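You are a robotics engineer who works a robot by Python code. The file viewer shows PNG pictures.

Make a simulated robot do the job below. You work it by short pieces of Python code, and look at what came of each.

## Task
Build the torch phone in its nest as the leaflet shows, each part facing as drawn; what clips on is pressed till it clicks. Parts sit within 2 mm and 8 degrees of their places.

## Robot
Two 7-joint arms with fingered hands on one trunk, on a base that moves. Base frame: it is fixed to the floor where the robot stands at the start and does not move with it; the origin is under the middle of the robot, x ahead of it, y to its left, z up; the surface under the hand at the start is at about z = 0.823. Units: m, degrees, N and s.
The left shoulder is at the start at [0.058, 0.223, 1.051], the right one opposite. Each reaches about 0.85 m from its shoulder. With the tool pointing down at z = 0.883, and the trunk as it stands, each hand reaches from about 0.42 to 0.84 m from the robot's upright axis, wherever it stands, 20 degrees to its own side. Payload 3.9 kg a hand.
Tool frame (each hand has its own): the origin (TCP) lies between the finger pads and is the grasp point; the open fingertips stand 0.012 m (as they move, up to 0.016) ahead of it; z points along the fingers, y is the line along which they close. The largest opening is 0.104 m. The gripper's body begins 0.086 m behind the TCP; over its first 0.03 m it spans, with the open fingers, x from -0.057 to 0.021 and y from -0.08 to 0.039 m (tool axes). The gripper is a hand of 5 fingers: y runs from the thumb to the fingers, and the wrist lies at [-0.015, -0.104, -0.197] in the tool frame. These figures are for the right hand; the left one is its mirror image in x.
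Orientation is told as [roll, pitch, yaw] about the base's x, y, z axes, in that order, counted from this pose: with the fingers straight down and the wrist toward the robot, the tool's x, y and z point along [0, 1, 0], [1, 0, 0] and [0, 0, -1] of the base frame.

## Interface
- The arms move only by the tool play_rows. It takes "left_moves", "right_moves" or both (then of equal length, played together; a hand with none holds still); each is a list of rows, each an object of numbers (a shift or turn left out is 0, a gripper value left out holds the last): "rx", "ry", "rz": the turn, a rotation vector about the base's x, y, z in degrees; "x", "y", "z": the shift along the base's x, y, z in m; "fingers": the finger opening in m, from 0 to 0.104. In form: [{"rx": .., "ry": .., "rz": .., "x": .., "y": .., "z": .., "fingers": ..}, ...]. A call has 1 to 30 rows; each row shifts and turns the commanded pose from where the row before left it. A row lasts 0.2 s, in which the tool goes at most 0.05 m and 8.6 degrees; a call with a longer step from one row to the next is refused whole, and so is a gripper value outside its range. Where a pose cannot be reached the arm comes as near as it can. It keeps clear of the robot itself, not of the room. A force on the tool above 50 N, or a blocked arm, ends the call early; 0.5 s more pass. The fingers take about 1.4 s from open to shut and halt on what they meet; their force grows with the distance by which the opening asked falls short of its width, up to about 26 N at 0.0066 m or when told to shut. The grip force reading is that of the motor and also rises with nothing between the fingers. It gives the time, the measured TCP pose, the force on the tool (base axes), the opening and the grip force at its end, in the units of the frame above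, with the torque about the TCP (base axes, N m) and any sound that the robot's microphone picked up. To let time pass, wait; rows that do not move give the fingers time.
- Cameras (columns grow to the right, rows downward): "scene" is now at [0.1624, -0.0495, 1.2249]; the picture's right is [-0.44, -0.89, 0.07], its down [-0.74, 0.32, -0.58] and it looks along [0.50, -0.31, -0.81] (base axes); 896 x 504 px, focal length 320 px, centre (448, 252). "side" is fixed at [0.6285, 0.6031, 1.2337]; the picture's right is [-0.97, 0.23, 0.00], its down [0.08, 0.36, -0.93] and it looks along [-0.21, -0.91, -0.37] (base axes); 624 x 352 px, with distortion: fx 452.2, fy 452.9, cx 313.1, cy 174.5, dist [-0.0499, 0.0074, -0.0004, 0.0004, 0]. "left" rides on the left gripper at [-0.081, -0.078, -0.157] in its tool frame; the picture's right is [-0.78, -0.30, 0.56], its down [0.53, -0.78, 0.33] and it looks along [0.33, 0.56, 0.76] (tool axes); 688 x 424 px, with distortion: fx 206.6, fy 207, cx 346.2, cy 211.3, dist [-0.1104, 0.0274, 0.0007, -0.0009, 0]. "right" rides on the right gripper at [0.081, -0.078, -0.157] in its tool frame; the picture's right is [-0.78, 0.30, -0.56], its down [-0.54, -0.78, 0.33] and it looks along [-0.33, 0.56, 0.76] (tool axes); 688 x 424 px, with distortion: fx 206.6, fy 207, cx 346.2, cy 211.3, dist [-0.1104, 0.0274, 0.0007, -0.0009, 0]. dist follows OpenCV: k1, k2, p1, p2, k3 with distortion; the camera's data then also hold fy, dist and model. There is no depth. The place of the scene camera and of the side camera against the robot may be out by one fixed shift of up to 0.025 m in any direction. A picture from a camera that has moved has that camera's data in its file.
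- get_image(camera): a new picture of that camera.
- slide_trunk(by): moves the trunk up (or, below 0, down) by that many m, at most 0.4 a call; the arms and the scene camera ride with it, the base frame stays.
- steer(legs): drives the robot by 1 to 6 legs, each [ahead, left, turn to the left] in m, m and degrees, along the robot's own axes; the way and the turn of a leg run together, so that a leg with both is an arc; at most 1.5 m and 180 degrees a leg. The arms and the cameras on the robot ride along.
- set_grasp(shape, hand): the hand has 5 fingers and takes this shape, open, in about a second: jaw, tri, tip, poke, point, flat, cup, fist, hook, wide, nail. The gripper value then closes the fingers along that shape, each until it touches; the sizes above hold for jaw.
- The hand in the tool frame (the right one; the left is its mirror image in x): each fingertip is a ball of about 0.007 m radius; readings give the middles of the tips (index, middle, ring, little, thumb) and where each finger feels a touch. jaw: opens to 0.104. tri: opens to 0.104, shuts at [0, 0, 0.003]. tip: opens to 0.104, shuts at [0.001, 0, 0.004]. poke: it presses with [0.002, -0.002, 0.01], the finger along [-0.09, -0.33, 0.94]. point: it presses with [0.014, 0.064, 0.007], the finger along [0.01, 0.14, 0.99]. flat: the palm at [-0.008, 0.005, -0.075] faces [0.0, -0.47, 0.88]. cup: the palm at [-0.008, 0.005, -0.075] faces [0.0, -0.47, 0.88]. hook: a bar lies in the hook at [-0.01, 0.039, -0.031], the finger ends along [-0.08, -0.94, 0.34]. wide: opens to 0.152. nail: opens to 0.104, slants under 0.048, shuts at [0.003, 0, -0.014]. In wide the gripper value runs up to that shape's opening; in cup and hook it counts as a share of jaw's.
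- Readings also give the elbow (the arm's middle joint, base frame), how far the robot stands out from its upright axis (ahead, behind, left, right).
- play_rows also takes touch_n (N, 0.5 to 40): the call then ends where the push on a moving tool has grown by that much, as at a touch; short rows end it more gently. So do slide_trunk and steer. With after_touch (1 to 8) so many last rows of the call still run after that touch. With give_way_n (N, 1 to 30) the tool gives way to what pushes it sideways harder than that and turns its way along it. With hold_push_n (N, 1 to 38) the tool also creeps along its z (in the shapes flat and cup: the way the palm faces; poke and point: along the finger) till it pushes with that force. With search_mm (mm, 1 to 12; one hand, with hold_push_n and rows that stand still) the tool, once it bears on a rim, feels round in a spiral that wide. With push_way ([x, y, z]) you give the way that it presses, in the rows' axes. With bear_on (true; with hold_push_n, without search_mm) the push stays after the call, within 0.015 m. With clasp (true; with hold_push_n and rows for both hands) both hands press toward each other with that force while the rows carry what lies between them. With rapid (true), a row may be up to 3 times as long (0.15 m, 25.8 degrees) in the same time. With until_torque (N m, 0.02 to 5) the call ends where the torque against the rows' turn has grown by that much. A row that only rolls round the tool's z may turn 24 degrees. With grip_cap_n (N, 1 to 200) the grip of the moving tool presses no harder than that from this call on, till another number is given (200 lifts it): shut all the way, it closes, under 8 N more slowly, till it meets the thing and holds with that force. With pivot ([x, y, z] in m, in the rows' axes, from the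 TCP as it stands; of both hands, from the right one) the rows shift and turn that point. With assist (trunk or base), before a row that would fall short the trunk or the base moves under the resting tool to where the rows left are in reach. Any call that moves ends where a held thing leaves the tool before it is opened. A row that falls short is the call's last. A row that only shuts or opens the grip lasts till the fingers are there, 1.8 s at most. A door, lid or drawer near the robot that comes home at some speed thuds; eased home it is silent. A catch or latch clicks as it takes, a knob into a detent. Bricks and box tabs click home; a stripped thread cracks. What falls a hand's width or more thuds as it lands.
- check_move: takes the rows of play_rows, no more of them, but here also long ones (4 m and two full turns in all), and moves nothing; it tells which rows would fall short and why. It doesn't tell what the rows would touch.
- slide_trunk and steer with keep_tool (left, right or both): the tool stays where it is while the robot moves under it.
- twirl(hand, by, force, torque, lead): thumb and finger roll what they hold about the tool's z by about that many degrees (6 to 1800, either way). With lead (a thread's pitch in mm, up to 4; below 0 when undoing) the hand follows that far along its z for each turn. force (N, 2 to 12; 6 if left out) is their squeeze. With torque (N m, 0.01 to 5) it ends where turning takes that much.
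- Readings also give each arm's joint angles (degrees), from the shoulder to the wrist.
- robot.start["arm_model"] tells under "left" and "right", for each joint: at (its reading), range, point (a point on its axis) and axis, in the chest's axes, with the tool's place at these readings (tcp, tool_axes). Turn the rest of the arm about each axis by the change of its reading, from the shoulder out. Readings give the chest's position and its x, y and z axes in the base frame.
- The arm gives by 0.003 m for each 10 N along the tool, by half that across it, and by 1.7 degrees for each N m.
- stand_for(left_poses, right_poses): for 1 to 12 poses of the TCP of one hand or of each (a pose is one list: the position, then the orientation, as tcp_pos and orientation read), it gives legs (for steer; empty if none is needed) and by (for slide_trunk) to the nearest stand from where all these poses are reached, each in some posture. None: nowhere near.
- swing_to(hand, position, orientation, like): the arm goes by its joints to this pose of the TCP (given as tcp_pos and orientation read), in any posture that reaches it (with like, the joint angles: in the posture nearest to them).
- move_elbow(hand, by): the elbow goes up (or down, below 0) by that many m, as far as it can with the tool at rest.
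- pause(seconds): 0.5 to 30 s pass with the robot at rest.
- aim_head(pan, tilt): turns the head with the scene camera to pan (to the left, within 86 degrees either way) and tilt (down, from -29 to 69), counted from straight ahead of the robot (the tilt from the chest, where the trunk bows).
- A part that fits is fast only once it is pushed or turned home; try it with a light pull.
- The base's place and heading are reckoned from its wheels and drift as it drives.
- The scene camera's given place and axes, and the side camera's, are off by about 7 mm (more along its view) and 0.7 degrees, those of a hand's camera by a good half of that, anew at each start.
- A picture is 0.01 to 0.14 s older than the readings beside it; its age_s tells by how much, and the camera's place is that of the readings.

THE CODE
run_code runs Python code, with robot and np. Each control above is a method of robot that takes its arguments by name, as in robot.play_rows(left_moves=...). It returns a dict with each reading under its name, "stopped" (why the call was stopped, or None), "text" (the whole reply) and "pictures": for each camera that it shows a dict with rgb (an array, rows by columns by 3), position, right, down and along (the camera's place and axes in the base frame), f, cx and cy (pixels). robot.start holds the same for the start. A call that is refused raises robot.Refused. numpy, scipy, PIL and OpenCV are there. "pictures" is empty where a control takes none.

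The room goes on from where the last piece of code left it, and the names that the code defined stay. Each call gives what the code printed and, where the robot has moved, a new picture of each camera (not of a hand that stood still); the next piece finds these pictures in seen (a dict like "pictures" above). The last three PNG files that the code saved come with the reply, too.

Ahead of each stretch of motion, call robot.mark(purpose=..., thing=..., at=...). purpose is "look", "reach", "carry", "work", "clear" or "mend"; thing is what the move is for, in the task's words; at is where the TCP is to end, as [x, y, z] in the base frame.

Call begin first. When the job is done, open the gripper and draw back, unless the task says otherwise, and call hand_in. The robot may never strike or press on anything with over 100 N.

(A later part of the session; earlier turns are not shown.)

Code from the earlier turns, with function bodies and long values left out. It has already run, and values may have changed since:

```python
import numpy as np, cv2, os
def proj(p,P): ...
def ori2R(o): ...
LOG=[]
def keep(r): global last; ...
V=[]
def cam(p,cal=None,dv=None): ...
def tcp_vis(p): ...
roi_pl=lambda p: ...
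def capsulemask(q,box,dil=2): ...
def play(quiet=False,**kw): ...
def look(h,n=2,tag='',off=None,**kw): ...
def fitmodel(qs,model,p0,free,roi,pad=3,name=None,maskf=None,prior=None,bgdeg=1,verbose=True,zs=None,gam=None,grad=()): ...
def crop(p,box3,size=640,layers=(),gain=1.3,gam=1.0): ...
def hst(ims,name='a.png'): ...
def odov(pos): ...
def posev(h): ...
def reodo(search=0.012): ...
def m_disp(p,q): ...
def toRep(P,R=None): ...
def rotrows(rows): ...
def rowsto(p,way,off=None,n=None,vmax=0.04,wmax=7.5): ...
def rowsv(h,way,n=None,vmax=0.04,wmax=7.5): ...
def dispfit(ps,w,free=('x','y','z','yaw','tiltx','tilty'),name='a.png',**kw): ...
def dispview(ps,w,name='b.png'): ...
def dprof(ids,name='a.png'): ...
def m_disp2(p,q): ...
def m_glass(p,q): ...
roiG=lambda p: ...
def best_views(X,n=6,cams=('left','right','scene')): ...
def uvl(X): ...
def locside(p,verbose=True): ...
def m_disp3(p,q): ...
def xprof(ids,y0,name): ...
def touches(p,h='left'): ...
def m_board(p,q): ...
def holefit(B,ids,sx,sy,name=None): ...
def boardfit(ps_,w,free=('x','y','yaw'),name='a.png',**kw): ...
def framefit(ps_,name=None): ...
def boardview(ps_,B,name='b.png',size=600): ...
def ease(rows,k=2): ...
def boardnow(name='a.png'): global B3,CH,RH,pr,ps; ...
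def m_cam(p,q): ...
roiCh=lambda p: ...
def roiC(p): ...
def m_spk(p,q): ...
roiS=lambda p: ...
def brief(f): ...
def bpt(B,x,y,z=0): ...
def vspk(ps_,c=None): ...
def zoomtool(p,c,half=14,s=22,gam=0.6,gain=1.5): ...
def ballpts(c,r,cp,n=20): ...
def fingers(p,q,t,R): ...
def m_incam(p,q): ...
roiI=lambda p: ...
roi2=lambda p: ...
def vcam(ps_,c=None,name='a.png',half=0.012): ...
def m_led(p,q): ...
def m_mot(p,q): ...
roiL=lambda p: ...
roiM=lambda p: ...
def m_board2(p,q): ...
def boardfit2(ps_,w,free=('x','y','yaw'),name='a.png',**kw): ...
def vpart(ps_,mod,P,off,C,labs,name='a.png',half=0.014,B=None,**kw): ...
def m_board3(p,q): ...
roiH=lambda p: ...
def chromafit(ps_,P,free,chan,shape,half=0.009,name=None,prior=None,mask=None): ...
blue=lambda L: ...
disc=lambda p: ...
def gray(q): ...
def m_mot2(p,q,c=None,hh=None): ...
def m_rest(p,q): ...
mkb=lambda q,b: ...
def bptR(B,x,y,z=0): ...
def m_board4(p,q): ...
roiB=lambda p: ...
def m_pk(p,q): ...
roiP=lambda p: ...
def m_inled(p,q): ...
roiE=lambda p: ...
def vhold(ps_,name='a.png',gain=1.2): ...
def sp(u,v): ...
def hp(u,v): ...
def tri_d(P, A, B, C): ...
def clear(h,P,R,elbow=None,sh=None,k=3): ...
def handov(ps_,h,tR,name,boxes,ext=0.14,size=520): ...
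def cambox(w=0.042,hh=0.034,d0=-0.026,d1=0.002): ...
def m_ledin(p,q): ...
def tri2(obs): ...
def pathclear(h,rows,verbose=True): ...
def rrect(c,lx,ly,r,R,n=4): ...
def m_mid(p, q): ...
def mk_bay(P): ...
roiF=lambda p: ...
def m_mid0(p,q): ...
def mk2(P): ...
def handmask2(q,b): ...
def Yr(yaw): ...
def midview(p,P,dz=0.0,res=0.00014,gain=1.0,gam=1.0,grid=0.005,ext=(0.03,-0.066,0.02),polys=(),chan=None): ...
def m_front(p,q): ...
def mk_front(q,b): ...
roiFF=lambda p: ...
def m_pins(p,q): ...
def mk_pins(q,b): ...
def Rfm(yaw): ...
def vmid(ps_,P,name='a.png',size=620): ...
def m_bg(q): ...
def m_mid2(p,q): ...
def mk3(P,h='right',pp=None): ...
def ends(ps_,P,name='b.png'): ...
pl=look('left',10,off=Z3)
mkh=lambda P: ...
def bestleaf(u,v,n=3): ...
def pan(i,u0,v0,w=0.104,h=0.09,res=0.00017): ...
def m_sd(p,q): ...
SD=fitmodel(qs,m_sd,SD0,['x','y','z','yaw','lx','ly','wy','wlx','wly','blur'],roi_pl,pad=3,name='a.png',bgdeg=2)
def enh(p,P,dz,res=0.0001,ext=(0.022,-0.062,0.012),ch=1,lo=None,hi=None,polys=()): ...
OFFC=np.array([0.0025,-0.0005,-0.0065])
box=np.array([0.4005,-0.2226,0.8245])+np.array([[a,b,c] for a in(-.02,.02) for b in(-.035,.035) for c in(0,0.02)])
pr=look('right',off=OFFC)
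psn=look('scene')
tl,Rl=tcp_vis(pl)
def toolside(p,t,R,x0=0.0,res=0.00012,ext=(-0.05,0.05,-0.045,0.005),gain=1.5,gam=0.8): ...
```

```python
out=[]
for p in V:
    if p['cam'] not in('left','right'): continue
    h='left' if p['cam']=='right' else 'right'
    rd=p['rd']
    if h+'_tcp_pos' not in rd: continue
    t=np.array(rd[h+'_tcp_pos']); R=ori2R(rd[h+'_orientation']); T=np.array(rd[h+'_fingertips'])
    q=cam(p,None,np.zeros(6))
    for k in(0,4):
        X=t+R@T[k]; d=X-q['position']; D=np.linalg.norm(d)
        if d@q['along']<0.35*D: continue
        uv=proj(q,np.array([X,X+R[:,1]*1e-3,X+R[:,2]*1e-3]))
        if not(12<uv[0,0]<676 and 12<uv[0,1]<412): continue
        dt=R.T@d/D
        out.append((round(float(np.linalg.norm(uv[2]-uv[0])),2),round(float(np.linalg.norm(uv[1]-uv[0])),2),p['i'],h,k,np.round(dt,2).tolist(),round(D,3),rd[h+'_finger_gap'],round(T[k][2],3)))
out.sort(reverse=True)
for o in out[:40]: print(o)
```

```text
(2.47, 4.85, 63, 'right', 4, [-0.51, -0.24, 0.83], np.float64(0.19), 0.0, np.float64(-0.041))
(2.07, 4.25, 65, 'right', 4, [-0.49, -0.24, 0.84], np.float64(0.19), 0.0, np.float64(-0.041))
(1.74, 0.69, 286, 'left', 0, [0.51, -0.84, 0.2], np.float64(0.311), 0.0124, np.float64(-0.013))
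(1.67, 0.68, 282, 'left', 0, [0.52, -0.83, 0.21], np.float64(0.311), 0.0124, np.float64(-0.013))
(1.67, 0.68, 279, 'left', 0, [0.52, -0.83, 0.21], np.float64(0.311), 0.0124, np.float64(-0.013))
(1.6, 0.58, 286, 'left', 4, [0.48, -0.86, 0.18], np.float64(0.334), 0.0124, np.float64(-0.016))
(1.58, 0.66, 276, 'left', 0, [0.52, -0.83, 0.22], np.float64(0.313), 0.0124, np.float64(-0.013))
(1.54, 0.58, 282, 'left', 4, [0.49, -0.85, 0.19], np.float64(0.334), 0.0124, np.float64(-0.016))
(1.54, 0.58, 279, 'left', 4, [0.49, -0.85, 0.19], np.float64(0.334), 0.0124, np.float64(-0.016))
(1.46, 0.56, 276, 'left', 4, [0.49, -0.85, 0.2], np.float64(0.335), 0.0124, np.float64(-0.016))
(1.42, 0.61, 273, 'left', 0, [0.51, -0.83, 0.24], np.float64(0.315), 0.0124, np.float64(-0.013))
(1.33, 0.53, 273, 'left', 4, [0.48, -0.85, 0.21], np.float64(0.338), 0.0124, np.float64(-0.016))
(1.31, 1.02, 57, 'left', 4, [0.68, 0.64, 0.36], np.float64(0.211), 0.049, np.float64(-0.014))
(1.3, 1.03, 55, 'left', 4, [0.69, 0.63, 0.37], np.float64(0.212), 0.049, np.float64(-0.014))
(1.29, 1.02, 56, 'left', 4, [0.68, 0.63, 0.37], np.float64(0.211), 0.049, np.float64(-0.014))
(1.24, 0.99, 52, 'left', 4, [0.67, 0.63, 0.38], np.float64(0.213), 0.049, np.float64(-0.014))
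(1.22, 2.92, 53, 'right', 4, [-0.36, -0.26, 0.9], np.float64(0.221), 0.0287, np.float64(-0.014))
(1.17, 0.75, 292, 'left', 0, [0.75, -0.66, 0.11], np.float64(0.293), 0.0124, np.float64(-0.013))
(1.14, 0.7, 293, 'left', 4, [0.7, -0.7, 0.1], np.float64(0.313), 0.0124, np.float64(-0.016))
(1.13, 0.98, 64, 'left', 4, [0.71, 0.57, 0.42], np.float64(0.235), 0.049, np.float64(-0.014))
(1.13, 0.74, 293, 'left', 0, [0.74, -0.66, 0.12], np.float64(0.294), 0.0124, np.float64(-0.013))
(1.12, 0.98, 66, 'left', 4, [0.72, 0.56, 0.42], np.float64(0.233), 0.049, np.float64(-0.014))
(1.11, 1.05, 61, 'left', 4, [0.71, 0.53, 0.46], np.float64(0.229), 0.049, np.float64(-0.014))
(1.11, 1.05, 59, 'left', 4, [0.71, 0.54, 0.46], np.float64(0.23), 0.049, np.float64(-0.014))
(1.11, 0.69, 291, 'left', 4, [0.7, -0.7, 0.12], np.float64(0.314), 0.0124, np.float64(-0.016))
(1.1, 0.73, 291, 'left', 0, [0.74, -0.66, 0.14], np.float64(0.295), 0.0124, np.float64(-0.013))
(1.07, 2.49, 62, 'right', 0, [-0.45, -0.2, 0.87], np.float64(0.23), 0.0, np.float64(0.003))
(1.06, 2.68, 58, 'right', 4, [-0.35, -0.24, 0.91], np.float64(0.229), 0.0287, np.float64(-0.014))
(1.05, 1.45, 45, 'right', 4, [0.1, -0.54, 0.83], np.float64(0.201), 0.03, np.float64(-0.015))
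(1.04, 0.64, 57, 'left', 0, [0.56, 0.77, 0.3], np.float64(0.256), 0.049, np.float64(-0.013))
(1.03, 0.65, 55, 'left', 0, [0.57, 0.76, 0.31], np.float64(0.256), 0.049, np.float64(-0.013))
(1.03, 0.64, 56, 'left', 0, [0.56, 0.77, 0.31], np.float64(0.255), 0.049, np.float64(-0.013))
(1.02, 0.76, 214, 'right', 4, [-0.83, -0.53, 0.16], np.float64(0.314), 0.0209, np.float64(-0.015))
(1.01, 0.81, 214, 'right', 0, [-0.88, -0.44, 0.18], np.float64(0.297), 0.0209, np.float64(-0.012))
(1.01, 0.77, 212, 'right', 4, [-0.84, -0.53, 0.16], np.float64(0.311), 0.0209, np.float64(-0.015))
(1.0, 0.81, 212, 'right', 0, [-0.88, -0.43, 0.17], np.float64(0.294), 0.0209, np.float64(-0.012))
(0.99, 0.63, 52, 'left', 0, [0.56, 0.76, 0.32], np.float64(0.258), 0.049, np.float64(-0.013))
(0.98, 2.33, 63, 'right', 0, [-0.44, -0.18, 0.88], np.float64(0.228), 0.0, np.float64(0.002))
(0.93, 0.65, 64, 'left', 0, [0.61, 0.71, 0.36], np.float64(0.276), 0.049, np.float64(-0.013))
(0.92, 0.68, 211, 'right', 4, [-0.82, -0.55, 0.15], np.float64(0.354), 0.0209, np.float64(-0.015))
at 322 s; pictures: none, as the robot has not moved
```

```python
def tipcrop(i,h,k,half=0.016,size=440):
    p=V[i]; rd=p['rd']; t=np.array(rd[h+'_tcp_pos']); R=ori2R(rd[h+'_orientation']); T=np.array(rd[h+'_fingertips'])
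    q=cam(p,None,np.zeros(6)) if p['cam']!='side' else cam(p); X=t+R@T[k]
    d=X-q['position']; d/=np.linalg.norm(d); v=R[:,2]-d*(d@R[:,2]); v/=np.linalg.norm(v); u=np.cross(v,d)
    s=np.linspace(-half,half,size); A,B=np.meshgrid(s,s); W=X+A[...,None]*u+B[...,None]*v
    uv=proj(q,W.reshape(-1,3)).reshape(A.shape+(2,)).astype(np.float32)
    im=cv2.remap(q['rgbf'].astype(np.float32),uv[...,0],uv[...,1],cv2.INTER_CUBIC)
    im=np.clip(255*(np.clip(im,0,255)/255.)**0.8*1.3,0,255).astype(np.uint8).copy(); cv2.putText(im,'%d %s %d'%(i,h,k),(3,14),0,0.5,(255,0,0),1)
    return im
hst([tipcrop(286,'left',0),tipcrop(286,'left',4),tipcrop(57,'left',4),tipcrop(57,'left',0)],'a.png')
hst([tipcrop(214,'right',0),tipcrop(214,'right',4),tipcrop(211,'right',0),tipcrop(211,'right',4)],'b.png')
hst([tipcrop(287,'right',4),tipcrop(287,'right',0),tipcrop(63,'right',0),tipcrop(63,'right',4)],'c.png')
```

```text
at 322 s; pictures: a.png, b.png, c.png
```

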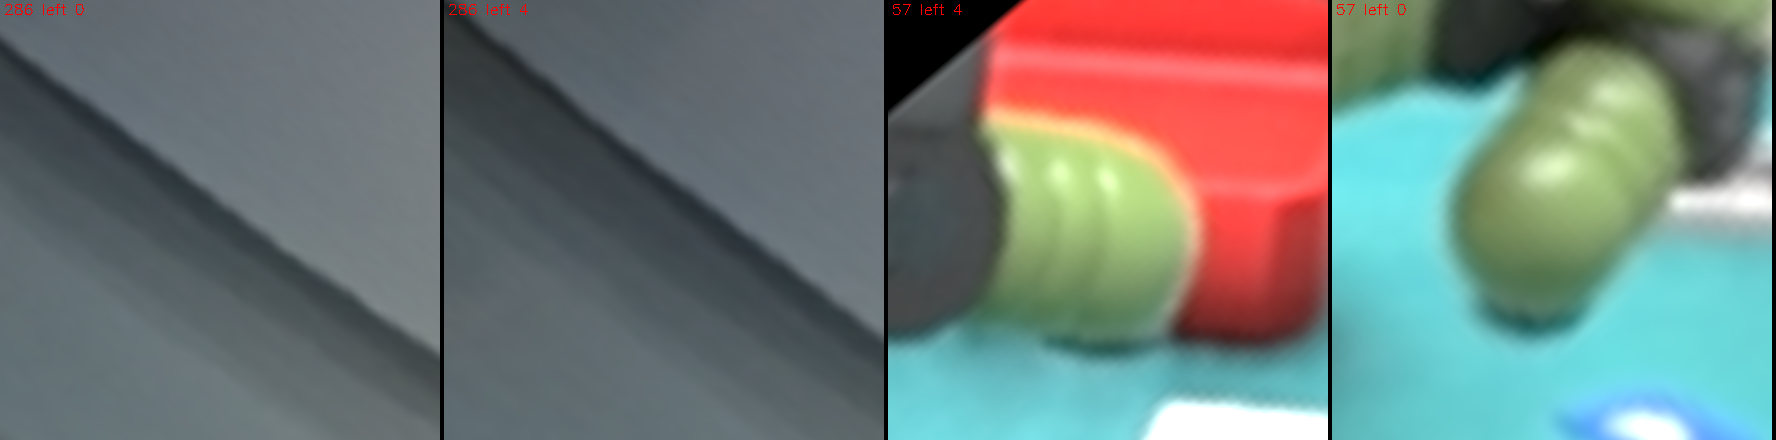

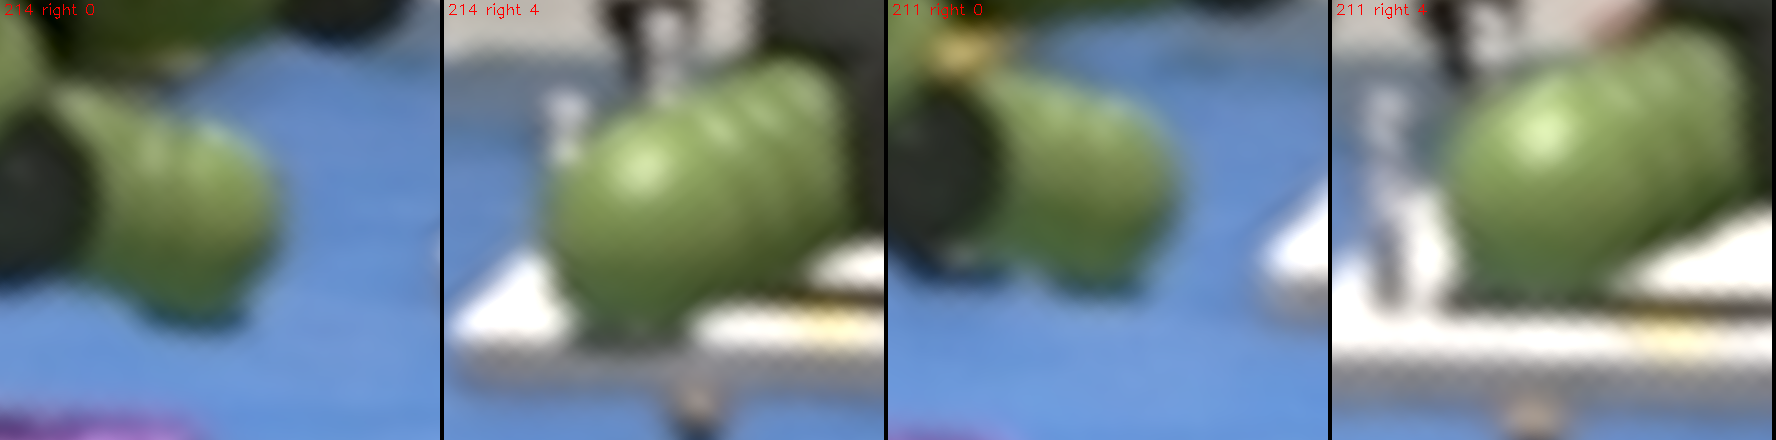

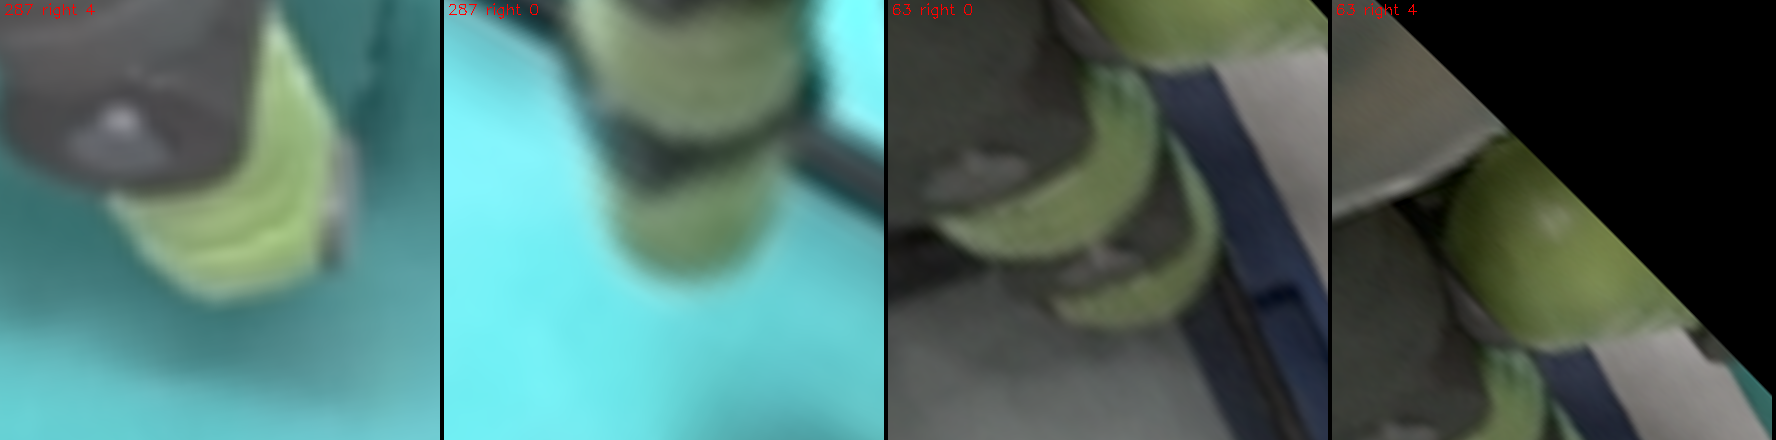

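```python
robot.mark(purpose='mend',thing='SD card',at=[0.403,-0.221,0.817])
r=play(right_moves=[dict(z=0.001,y=0.001,x=0.0003,fingers=0.018),dict()],grip_cap_n=5)
pr=look('right',off=OFFC)
hst([crop(pr,box,size=700)],'a.png')
e=fitmodel([cam(pr)],m_sd,dict(SD),['x','y','yaw'],roi_pl,pad=2,bgdeg=2,maskf=capsulemask,name='b.png',grad=('w',))
```

```text
t=323.2 stopped=None
 right pos [0.3993, -0.2158, 0.8199] ori [0.1, -0.3, 88.6] F [0.5, -0.3, 0.4] meanF None gap 0.0187 grip 0.1
   tips [0.003, 0.0176, -0.014] [0.0019, -0.0168, -0.0147] touch None
view 295 right n 3 med 0.03 max 0.14 edges 80 0.09 [-0.12 -0.   -0.84] [ 1.3 -3.3 -0.2] ['screwR', 'covhole', 'covgrill']
  tcp [ 0.4033 -0.2216  0.8197] [0.13, -0.08, 87.92] point [ 0.40081 -0.22197  0.82617] vis-cmd [ 0.6 -0.1  0.1]
x=400.12(0.03) y=-219.70(0.03) yaw=3.31(0.40) rms 3.5
at 323 s; pictures: scene, right, side, a.png, b.png
```

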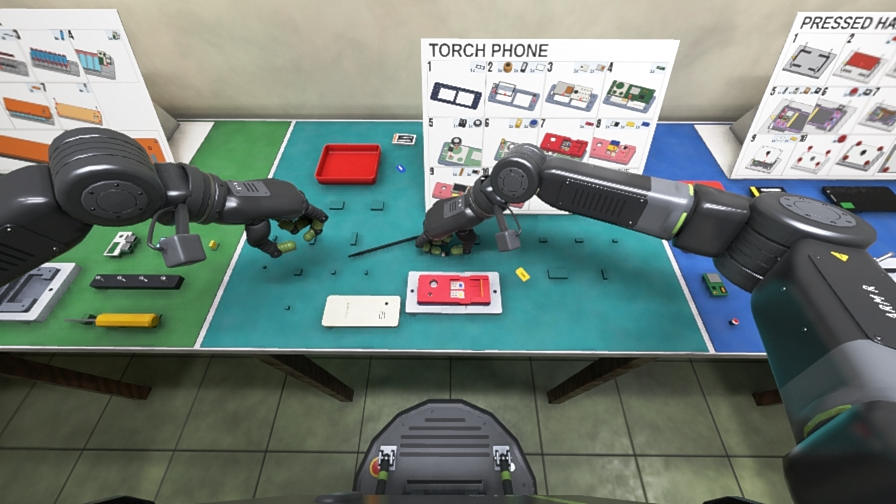

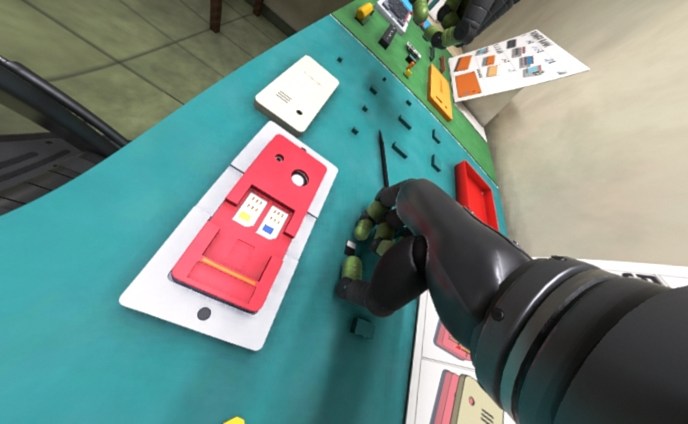

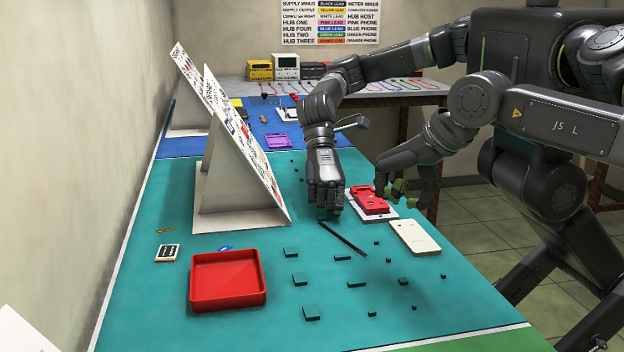

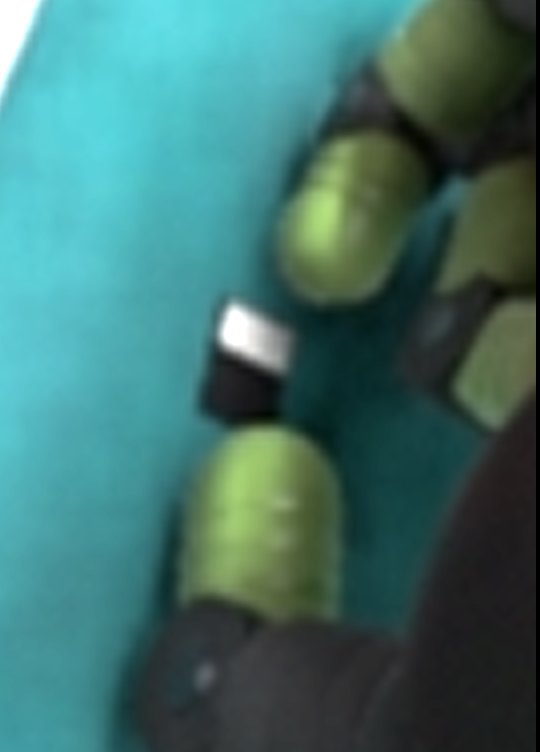

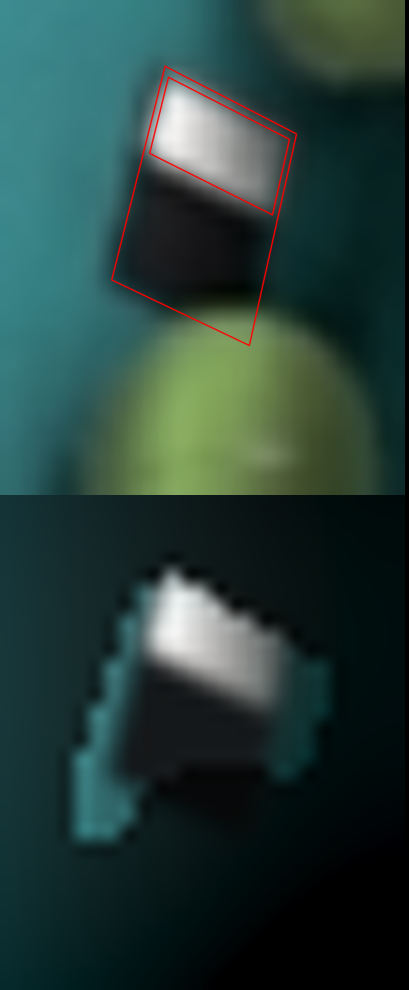

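```python
r=play(right_moves=[dict(x=-0.0007,y=0.0027),dict(z=-0.002),dict(),dict(),dict()],hold_push_n=2.5)
r=play(right_moves=[dict(fingers=0.0),dict(),dict()],hold_push_n=2.5,grip_cap_n=1.5)
pr=look('right',off=OFFC)
hst([crop(pr,box,size=700)],'a.png')
```

```text
t=324.4 stopped=None
 right pos [0.3995, -0.2126, 0.8161] ori [0.1, -0.3, 88.6] F [0.7, -0.2, 2.3] meanF [-0.67, -0.17, 2.64] gap 0.0182 grip 0.1
   tips [0.003, 0.0162, -0.0144] [0.0019, -0.0168, -0.0147] touch [[0.0057, 0.0128, -0.007], None, None, None, None]
t=325.9 stopped=stopped in row 3 (right hand): the held thing left the tool; the commanded pose is now the measured one
 right pos [0.3992, -0.2126, 0.8161] ori [0.1, -0.3, 88.6] F [-0.6, 0.0, 0.7] meanF [0.14, 0.96, 2.98] gap 0.0111 grip 1.6
   tips [0.0031, 0.0104, -0.0139] [0.002, -0.0137, -0.015] touch [[0.0033, 0.006, -0.0084], None, None, None, [-0.0003, -0.0086, -0.0076]]
 stopped in row 3 (right hand): the held thing left the tool; the commanded pose is now the measured one
view 296 right n 3 med 0.24 max 0.31 edges 80 0.10 [-0.1  -0.01 -0.81] [ 1.1 -4.1 -0.6] ['screwR', 'covhole', 'covgrill']
  tcp [ 0.4013 -0.2178  0.8161] [0.12, -0.14, 87.98] point [ 0.39878 -0.21823  0.8226 ] vis-cmd [0. 0. 0.]
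at 326 s; pictures: scene, right, side, a.png
```

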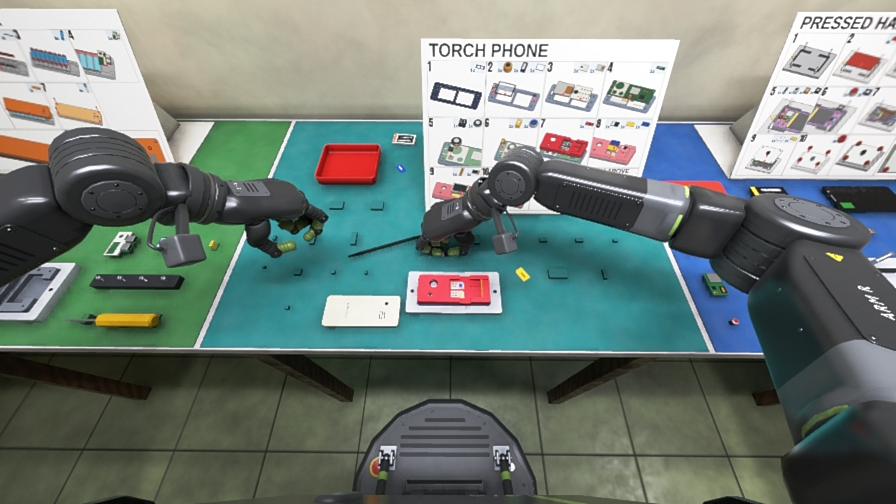

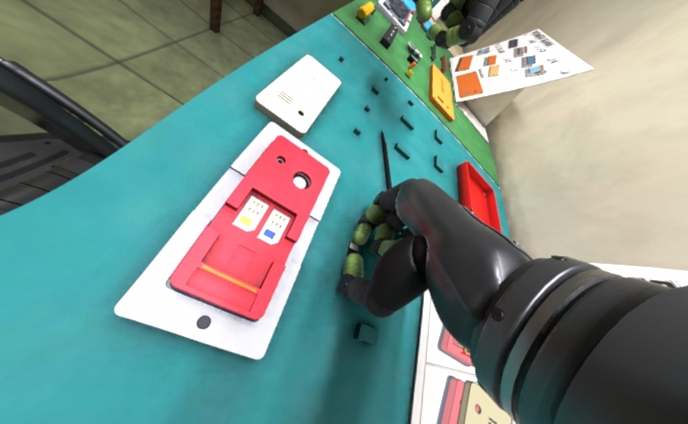

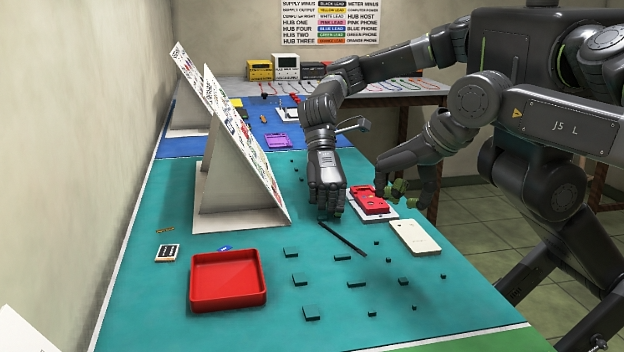

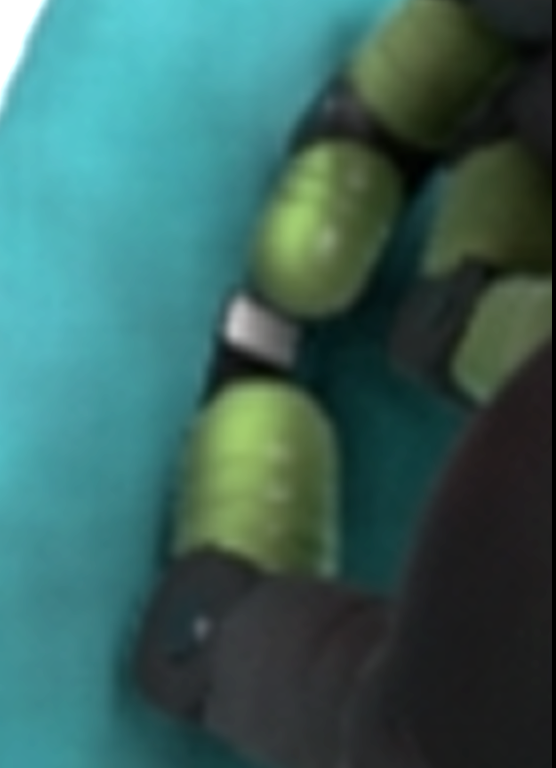

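```python
robot.mark(purpose='carry',thing='SD card',at=[0.320,-0.270,0.842])
r=play(right_moves=[dict(z=0.0007),dict(z=0.0007),dict(z=0.001),dict(z=0.0013),dict(z=0.0018)])
pr=look('right',off=OFFC); psn=look('scene')
hst([crop(pr,box,size=700),crop(psn,box,size=700,gain=1.6)],'a.png')
```

```text
t=327.3 stopped=stopped in row 5 (right hand): the held thing left the tool; the commanded pose is now the measured one
 right pos [0.3981, -0.2125, 0.8182] ori [0.1, -0.3, 88.6] F [0.4, 0.9, 1.2] meanF None gap 0.0 grip 1.4
   tips [0.0033, 0.0053, -0.0135] [0.0022, -0.008, -0.0136] touch None
 stopped in row 5 (right hand): the held thing left the tool; the commanded pose is now the measured one
view 297 right n 3 med 0.10 max 0.29 edges 80 0.07 [-0.25 -0.06 -0.84] [ 0.7 -3.   0.6] ['screwR', 'covhole', 'covgrill']
  tcp [ 0.4017 -0.2184  0.8192] [0.17, -0.09, 87.94] point [ 0.39921 -0.21886  0.82573] vis-cmd [0. 0. 0.]
view 298 scene n 18 med 0.08 max 0.28 edges 80 0.12 [-0.05  0.   -0.85] [ 3.4  1.2 -0.2] ['screwL', 'screwR', 'covhole', 'simY', 'spudL']
at 327 s; pictures: scene, right, side, a.png
```

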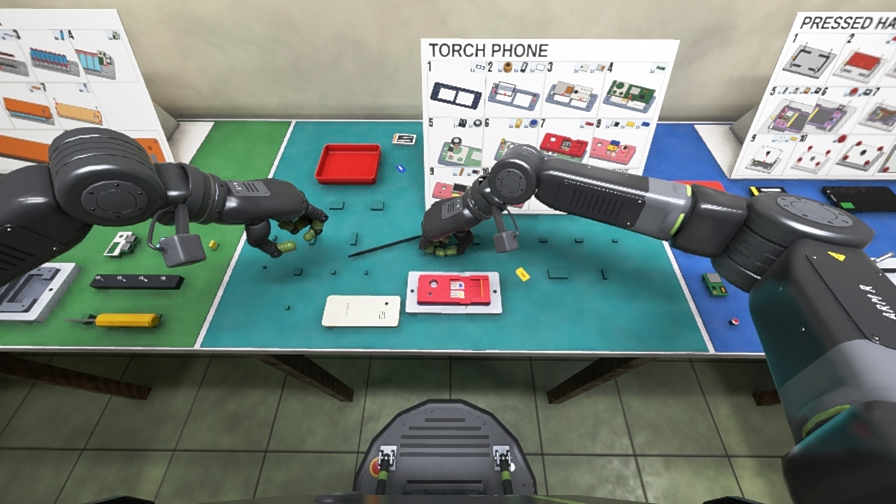

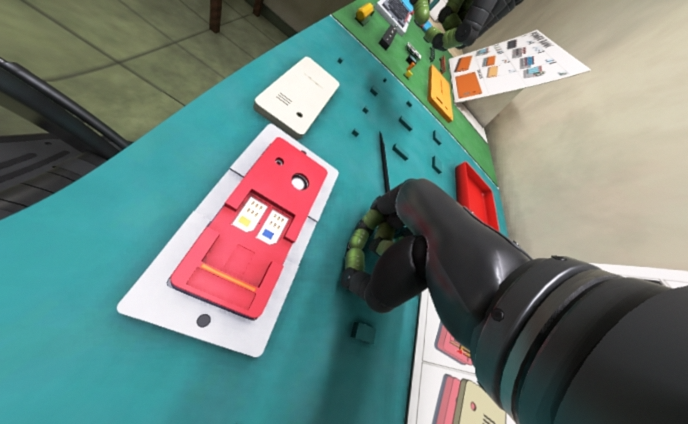

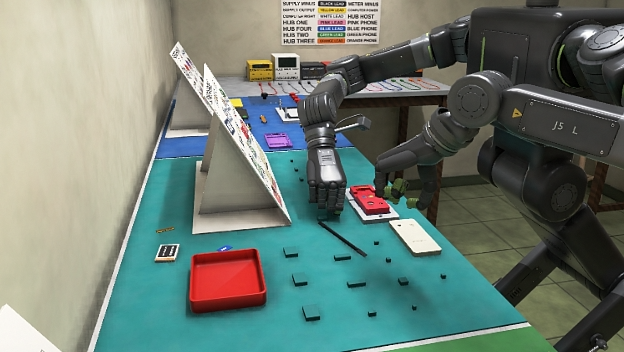

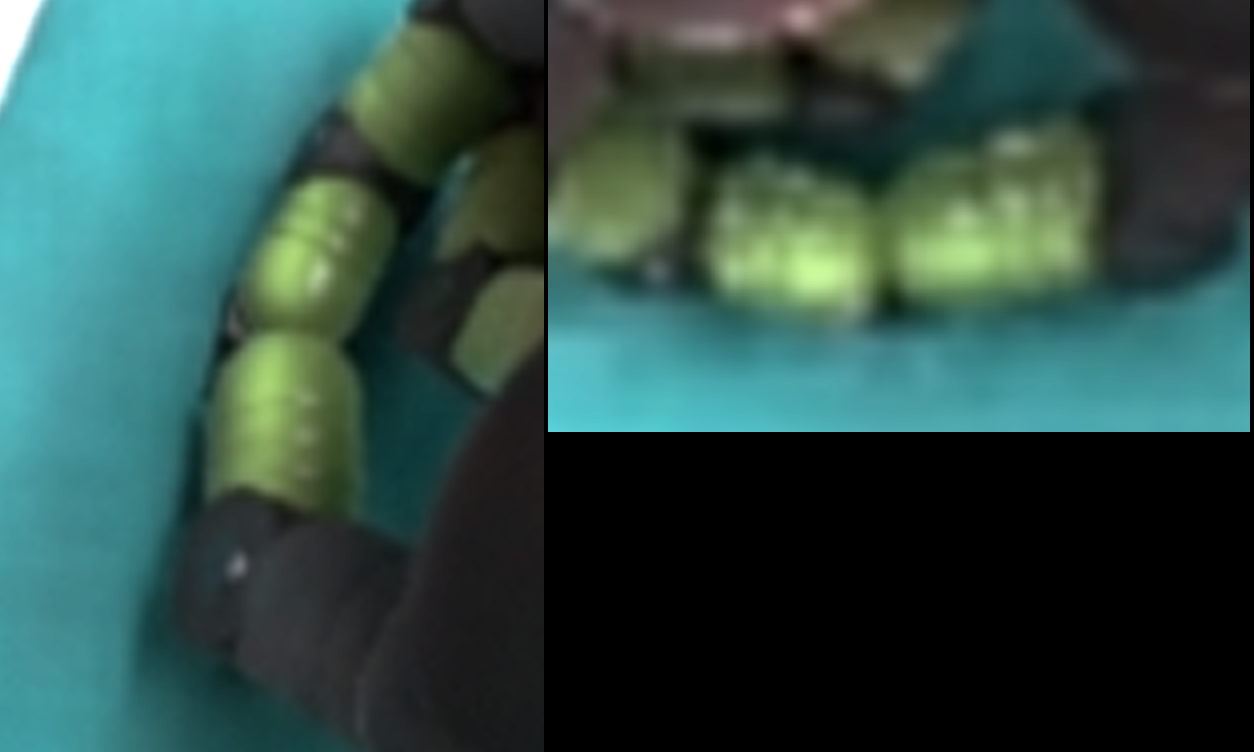

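```python
for h in('right','left'):
    print(h); prev=None
    for r in LOG:
        if h+'_fingertips' not in r: continue
        t=np.array(r[h+'_fingertips']); T=r.get(h+'_touch')
        if T and t[0][2]>-0.008 and (T[0] or T[4]):
            s='%.1f gap %.1f grip %.1f Fz %.1f z %.1f ori %s'%(r['time_s'],r[h+'_finger_gap']*1e3,r[h+'_gripper_force'],r[h+'_force'][2],r[h+'_tcp_pos'][2]*1e3,np.round(r[h+'_orientation'][:2]).astype(int).tolist())
            for k in(0,4): s+=' | '+('%s d %s'%(np.round(np.array(T[k])*1e3,1).tolist(),np.round((np.array(T[k])-t[k])*1e3,1).tolist()) if T[k] else '-')
            if r[h+'_force'][2]>1.2: print(s)
print([k for k in last.keys()])
```

```text
right
67.2 gap 0.0 grip 0.1 Fz 1.4 z 846.8 ori [-3, -1] | [4.2, 3.7, 11.1] d [2.9, 2.1, 8.1] | -
276.0 gap 47.3 grip 14.0 Fz 1.5 z 834.6 ori [43, 0] | [1.3, 25.4, 3.8] d [1.5, -4.3, 0.3] | [-0.5, -28.3, 4.5] d [-1.7, 4.3, 1.5]
304.7 gap 42.1 grip 13.5 Fz 19.8 z 845.1 ori [0, 0] | [9.5, 24.4, 4.6] d [0.2, -2.3, 0.4] | [-0.6, -27.6, 2.6] d [-0.3, 2.4, -0.3]
left
123.5 gap 0.0 grip 0.1 Fz 4.2 z 849.2 ori [0, 0] | [-5.9, 5.7, 10.6] d [-3.6, 4.9, 7.7] | -
125.5 gap 0.0 grip 0.0 Fz 2.7 z 849.6 ori [0, 0] | [-4.5, 5.5, 11.3] d [-2.6, 2.9, 7.6] | -
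133.3 gap 0.0 grip 0.0 Fz 1.3 z 845.3 ori [0, 0] | [0.9, 2.6, 9.7] d [3.4, 2.5, 6.8] | -
['stopped', 'text', 'time_s', 'left_tcp_pos', 'left_orientation', 'left_force', 'left_torque', 'left_finger_gap', 'left_gripper_force', 'left_shape', 'left_fingertips', 'left_joint angles', 'left_elbow', 'right_tcp_pos', 'right_orientation', 'right_force', 'right_torque', 'right_finger_gap', 'right_gripper_force', 'right_shape', 'right_fingertips', 'right_joint angles', 'right_elbow', "right joints allow a turn about the tool's z of", 'trunk travel left (down, up)', 'robot x, y, heading', 'stands out', 'chest position', 'chest axes', 'head pan, tilt', 'stopped in row 5 (right hand)', 'pictures']
at 327 s; pictures: none, as the robot has not moved
```

```python
robot.mark(purpose='mend',thing='SD card',at=[0.403,-0.219,0.816])
r=play(right_moves=[dict(x=0.0005,fingers=0.018),dict()],grip_cap_n=5)
pr=look('right',off=OFFC)
hst([crop(pr,box,size=700)],'a.png')
e=fitmodel([cam(pr)],m_sd,dict(SD,y=-0.2195,yaw=2),['x','y','yaw'],roi_pl,pad=2,bgdeg=2,maskf=capsulemask,name='b.png',grad=('w',))
```

```text
t=328.5 stopped=None
 right pos [0.3987, -0.2126, 0.8187] ori [0.1, -0.3, 88.6] F [0.5, 1.3, 0.7] meanF None gap 0.0177 grip 0.1
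   tips [0.003, 0.0154, -0.0142] [0.0019, -0.017, -0.0143] touch None
view 299 right n 3 med 0.04 max 0.19 edges 80 0.08 [-0.22 -0.01 -0.73] [ 0.3 -3.2  1.5] ['screwR', 'covhole', 'covgrill']
  tcp [ 0.4024 -0.2185  0.8182] [0.1, -0.11, 87.94] point [ 0.3999  -0.21887  0.82466] vis-cmd [ 0.2 -0.  -1.1]
x=400.05(0.05) y=-218.57(0.05) yaw=3.36(0.69) rms 4.6
at 329 s; pictures: scene, right, side, a.png, b.png
```

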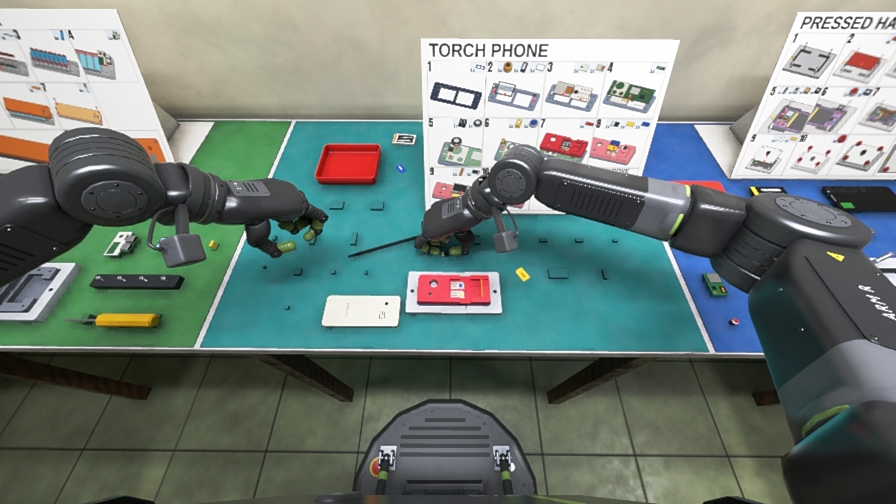

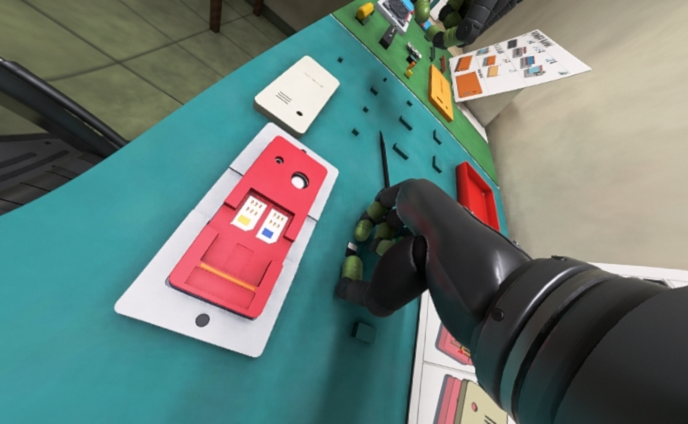

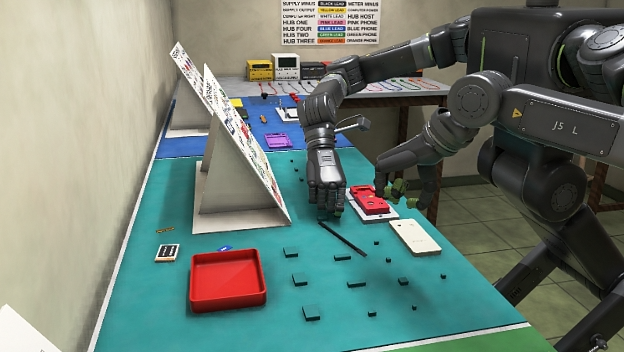

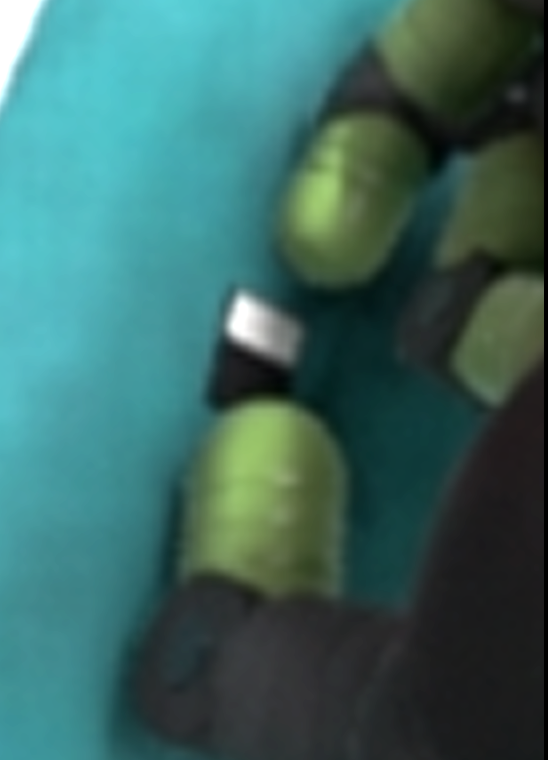

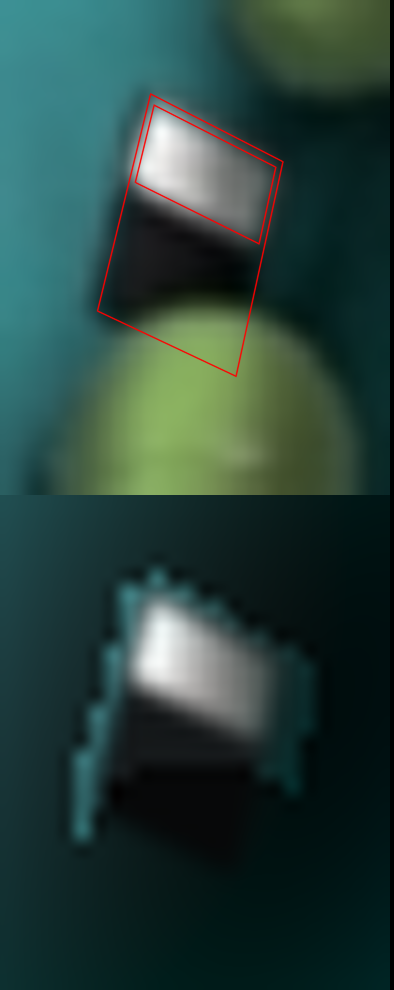

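```python
r=play(right_moves=[dict(z=-0.001,y=0.001),dict(),dict(),dict()],hold_push_n=5)
r=play(right_moves=[dict(fingers=0.0)],hold_push_n=5,grip_cap_n=4)
r=play(right_moves=[dict()]*6,hold_push_n=16)
pr=look('right',off=OFFC)
hst([crop(pr,box,size=700)],'a.png')
```

```text
t=329.5 stopped=None
 right pos [0.4001, -0.2113, 0.8147] ori [0.0, -0.4, 88.7] F [0.1, -0.9, 5.1] meanF [-0.13, -0.42, 3.71] gap 0.0182 grip 0.0
   tips [0.0027, 0.015, -0.0141] [0.0019, -0.017, -0.0143] touch [[0.006, 0.0153, -0.0077], None, None, None, [0.0015, -0.0175, -0.0083]]
t=330.3 stopped=None
 right pos [0.3995, -0.2103, 0.8144] ori [0.0, -0.5, 88.7] F [0.0, 2.6, 4.9] meanF None gap 0.0128 grip 3.8
   tips [0.0028, 0.0122, -0.0147] [0.0016, -0.0138, -0.0151] touch [[0.0052, 0.0142, -0.0074], None, None, None, [0.0008, -0.0117, -0.008]]
t=331.6 stopped=None
 right pos [0.3993, -0.2113, 0.8138] ori [-0.1, -0.6, 88.7] F [-0.9, -2.6, 15.7] meanF [-0.68, -1.26, 13.33] gap 0.0128 grip 3.9
   tips [0.0047, 0.012, -0.0152] [0.0026, -0.0137, -0.0158] touch [[0.0065, 0.0081, -0.0096], None, None, None, [0.0016, -0.011, -0.009]]
view 300 right n 3 med 0.08 max 0.20 edges 80 0.08 [-0.16 -0.   -0.78] [ 1.5 -2.5 -0.2] ['screwR', 'covhole', 'covgrill']
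  tcp [ 0.4026 -0.2161  0.8147] [-0.15, -0.44, 87.95] point [ 0.4001  -0.21658  0.8212 ] vis-cmd [0. 0. 0.]
at 332 s; pictures: scene, right, side, a.png
```

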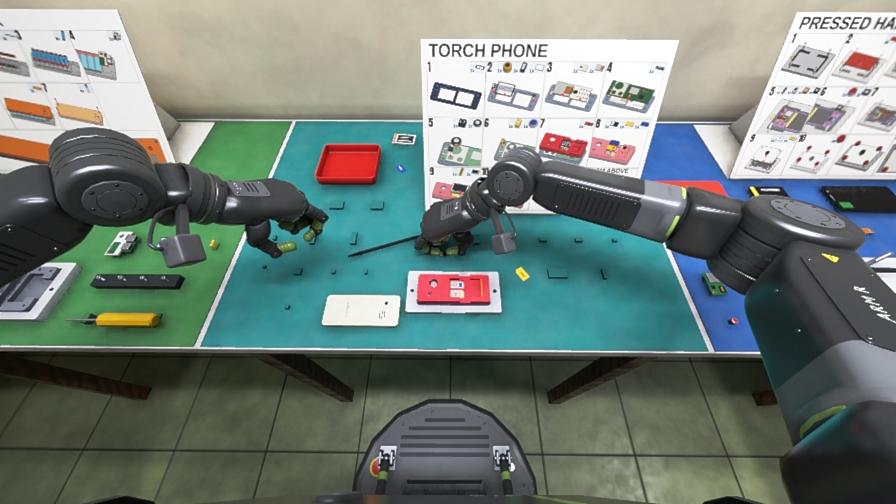

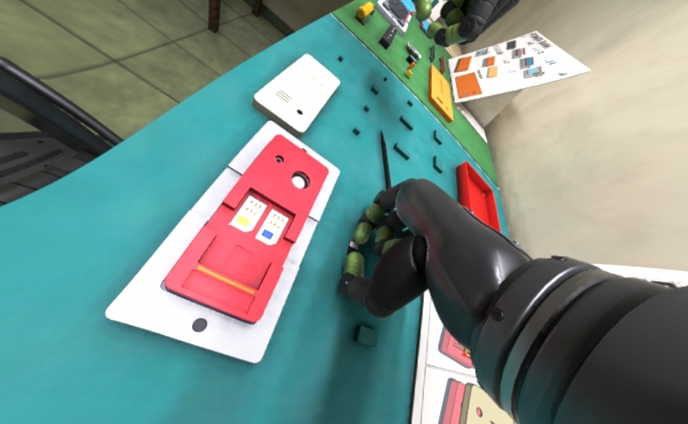

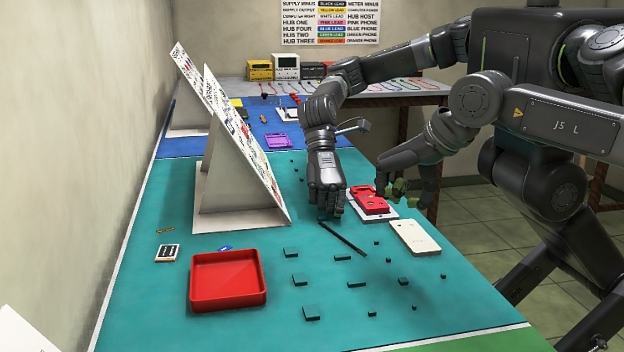

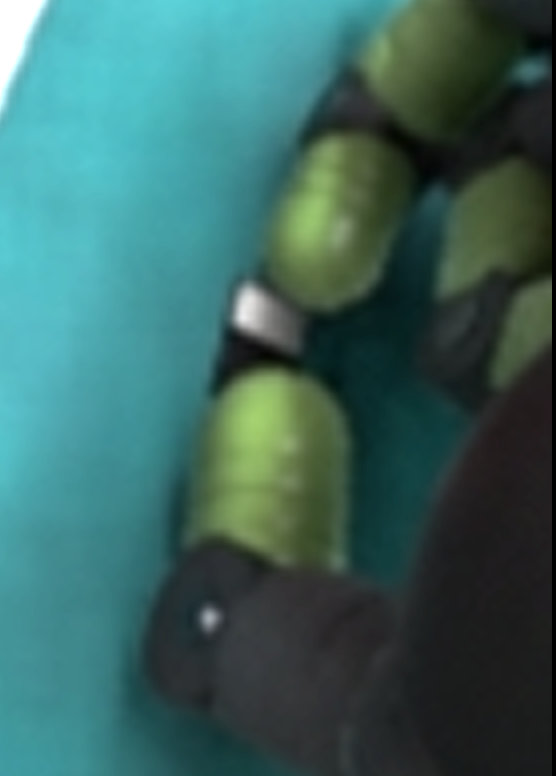

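```python
r=play(right_moves=[dict(fingers=0.0),dict(),dict()],hold_push_n=16,grip_cap_n=14)
pr=look('right',off=OFFC)
hst([crop(pr,box,size=700)],'a.png')
```

```text
t=332.4 stopped=None
 right pos [0.3991, -0.211, 0.8141] ori [-0.1, -0.6, 88.7] F [-1.7, -2.3, 17.1] meanF [-0.82, -1.93, 16.33] gap 0.0122 grip 5.4
   tips [0.0034, 0.0106, -0.0155] [0.002, -0.0129, -0.0156] touch [[0.0056, 0.0067, -0.0091], None, None, None, [0.0024, -0.0109, -0.009]]
view 301 right n 3 med 0.24 max 0.25 edges 80 0.07 [-0.16 -0.01 -0.77] [ 1.5 -2.5 -0.1] ['screwR', 'covhole', 'covgrill']
  tcp [ 0.4024 -0.2159  0.8151] [-0.15, -0.46, 87.94] point [ 0.39988 -0.21632  0.82154] vis-cmd [0. 0. 0.]
at 332 s; pictures: scene, side, a.png
```

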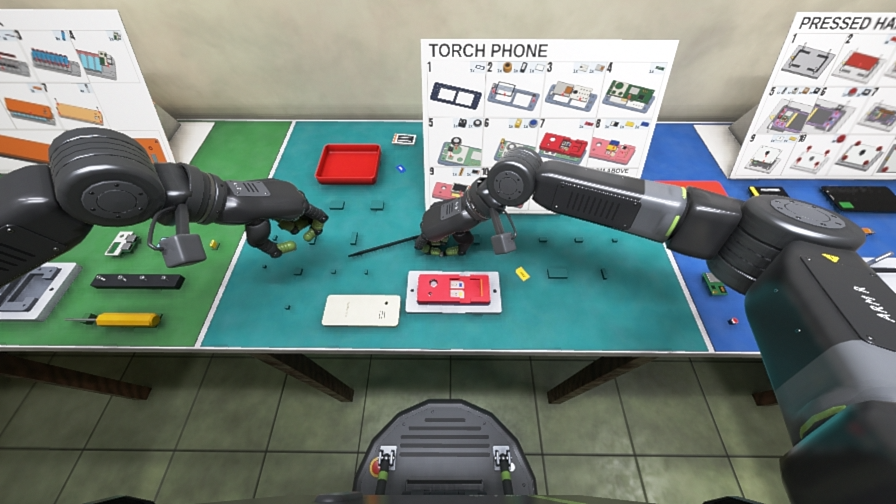

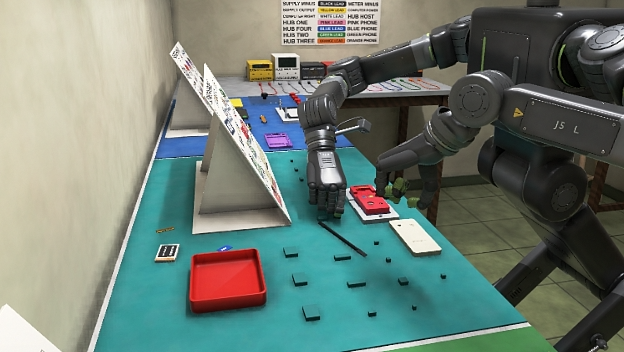

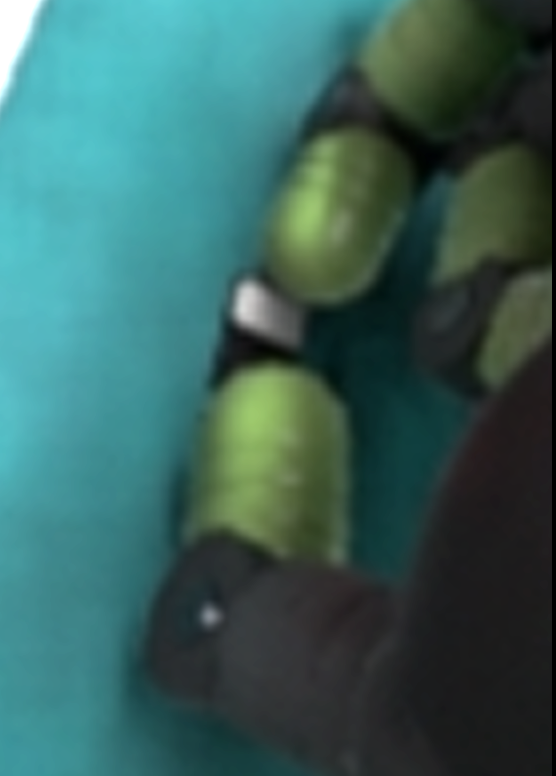

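```python
robot.mark(purpose='carry',thing='SD card',at=[0.320,-0.270,0.842])
r=play(right_moves=[dict(z=0.002),dict(z=0.002),dict(z=0.002),dict(z=0.0015),dict(z=0.0015),dict(z=0.002)],grip_cap_n=2.5)
pr=look('right',off=OFFC); psn=look('scene')
hst([crop(pr,box,size=700),crop(psn,box,size=700,gain=1.6)],'a.png')
```

```text
t=334.4 stopped=stopped in row 6 (right hand): the held thing left the tool; the commanded pose is now the measured one
 right pos [0.3975, -0.2135, 0.8183] ori [0.1, -0.3, 88.7] F [0.5, 0.5, 1.1] meanF None gap 0.0005 grip 0.1
   tips [0.0038, 0.0065, -0.0136] [0.0032, -0.009, -0.0149] touch [[0.0068, 0.0071, -0.0064], None, None, None, None]
 stopped in row 6 (right hand): the held thing left the tool; the commanded pose is now the measured one
view 302 right n 3 med 0.09 max 0.26 edges 80 0.09 [-0.18 -0.05 -0.86] [ 0.9 -4.1  0.5] ['screwR', 'covhole', 'covgrill']
  tcp [ 0.4018 -0.2178  0.818 ] [0.08, -0.11, 87.96] point [ 0.39925 -0.21824  0.82447] vis-cmd [0. 0. 0.]
view 303 scene n 18 med 0.09 max 0.28 edges 80 0.11 [-0.05  0.   -0.85] [ 3.5  1.2 -0.2] ['screwL', 'screwR', 'covhole', 'simY', 'spudL']
at 334 s; pictures: scene, right, side, a.png
```

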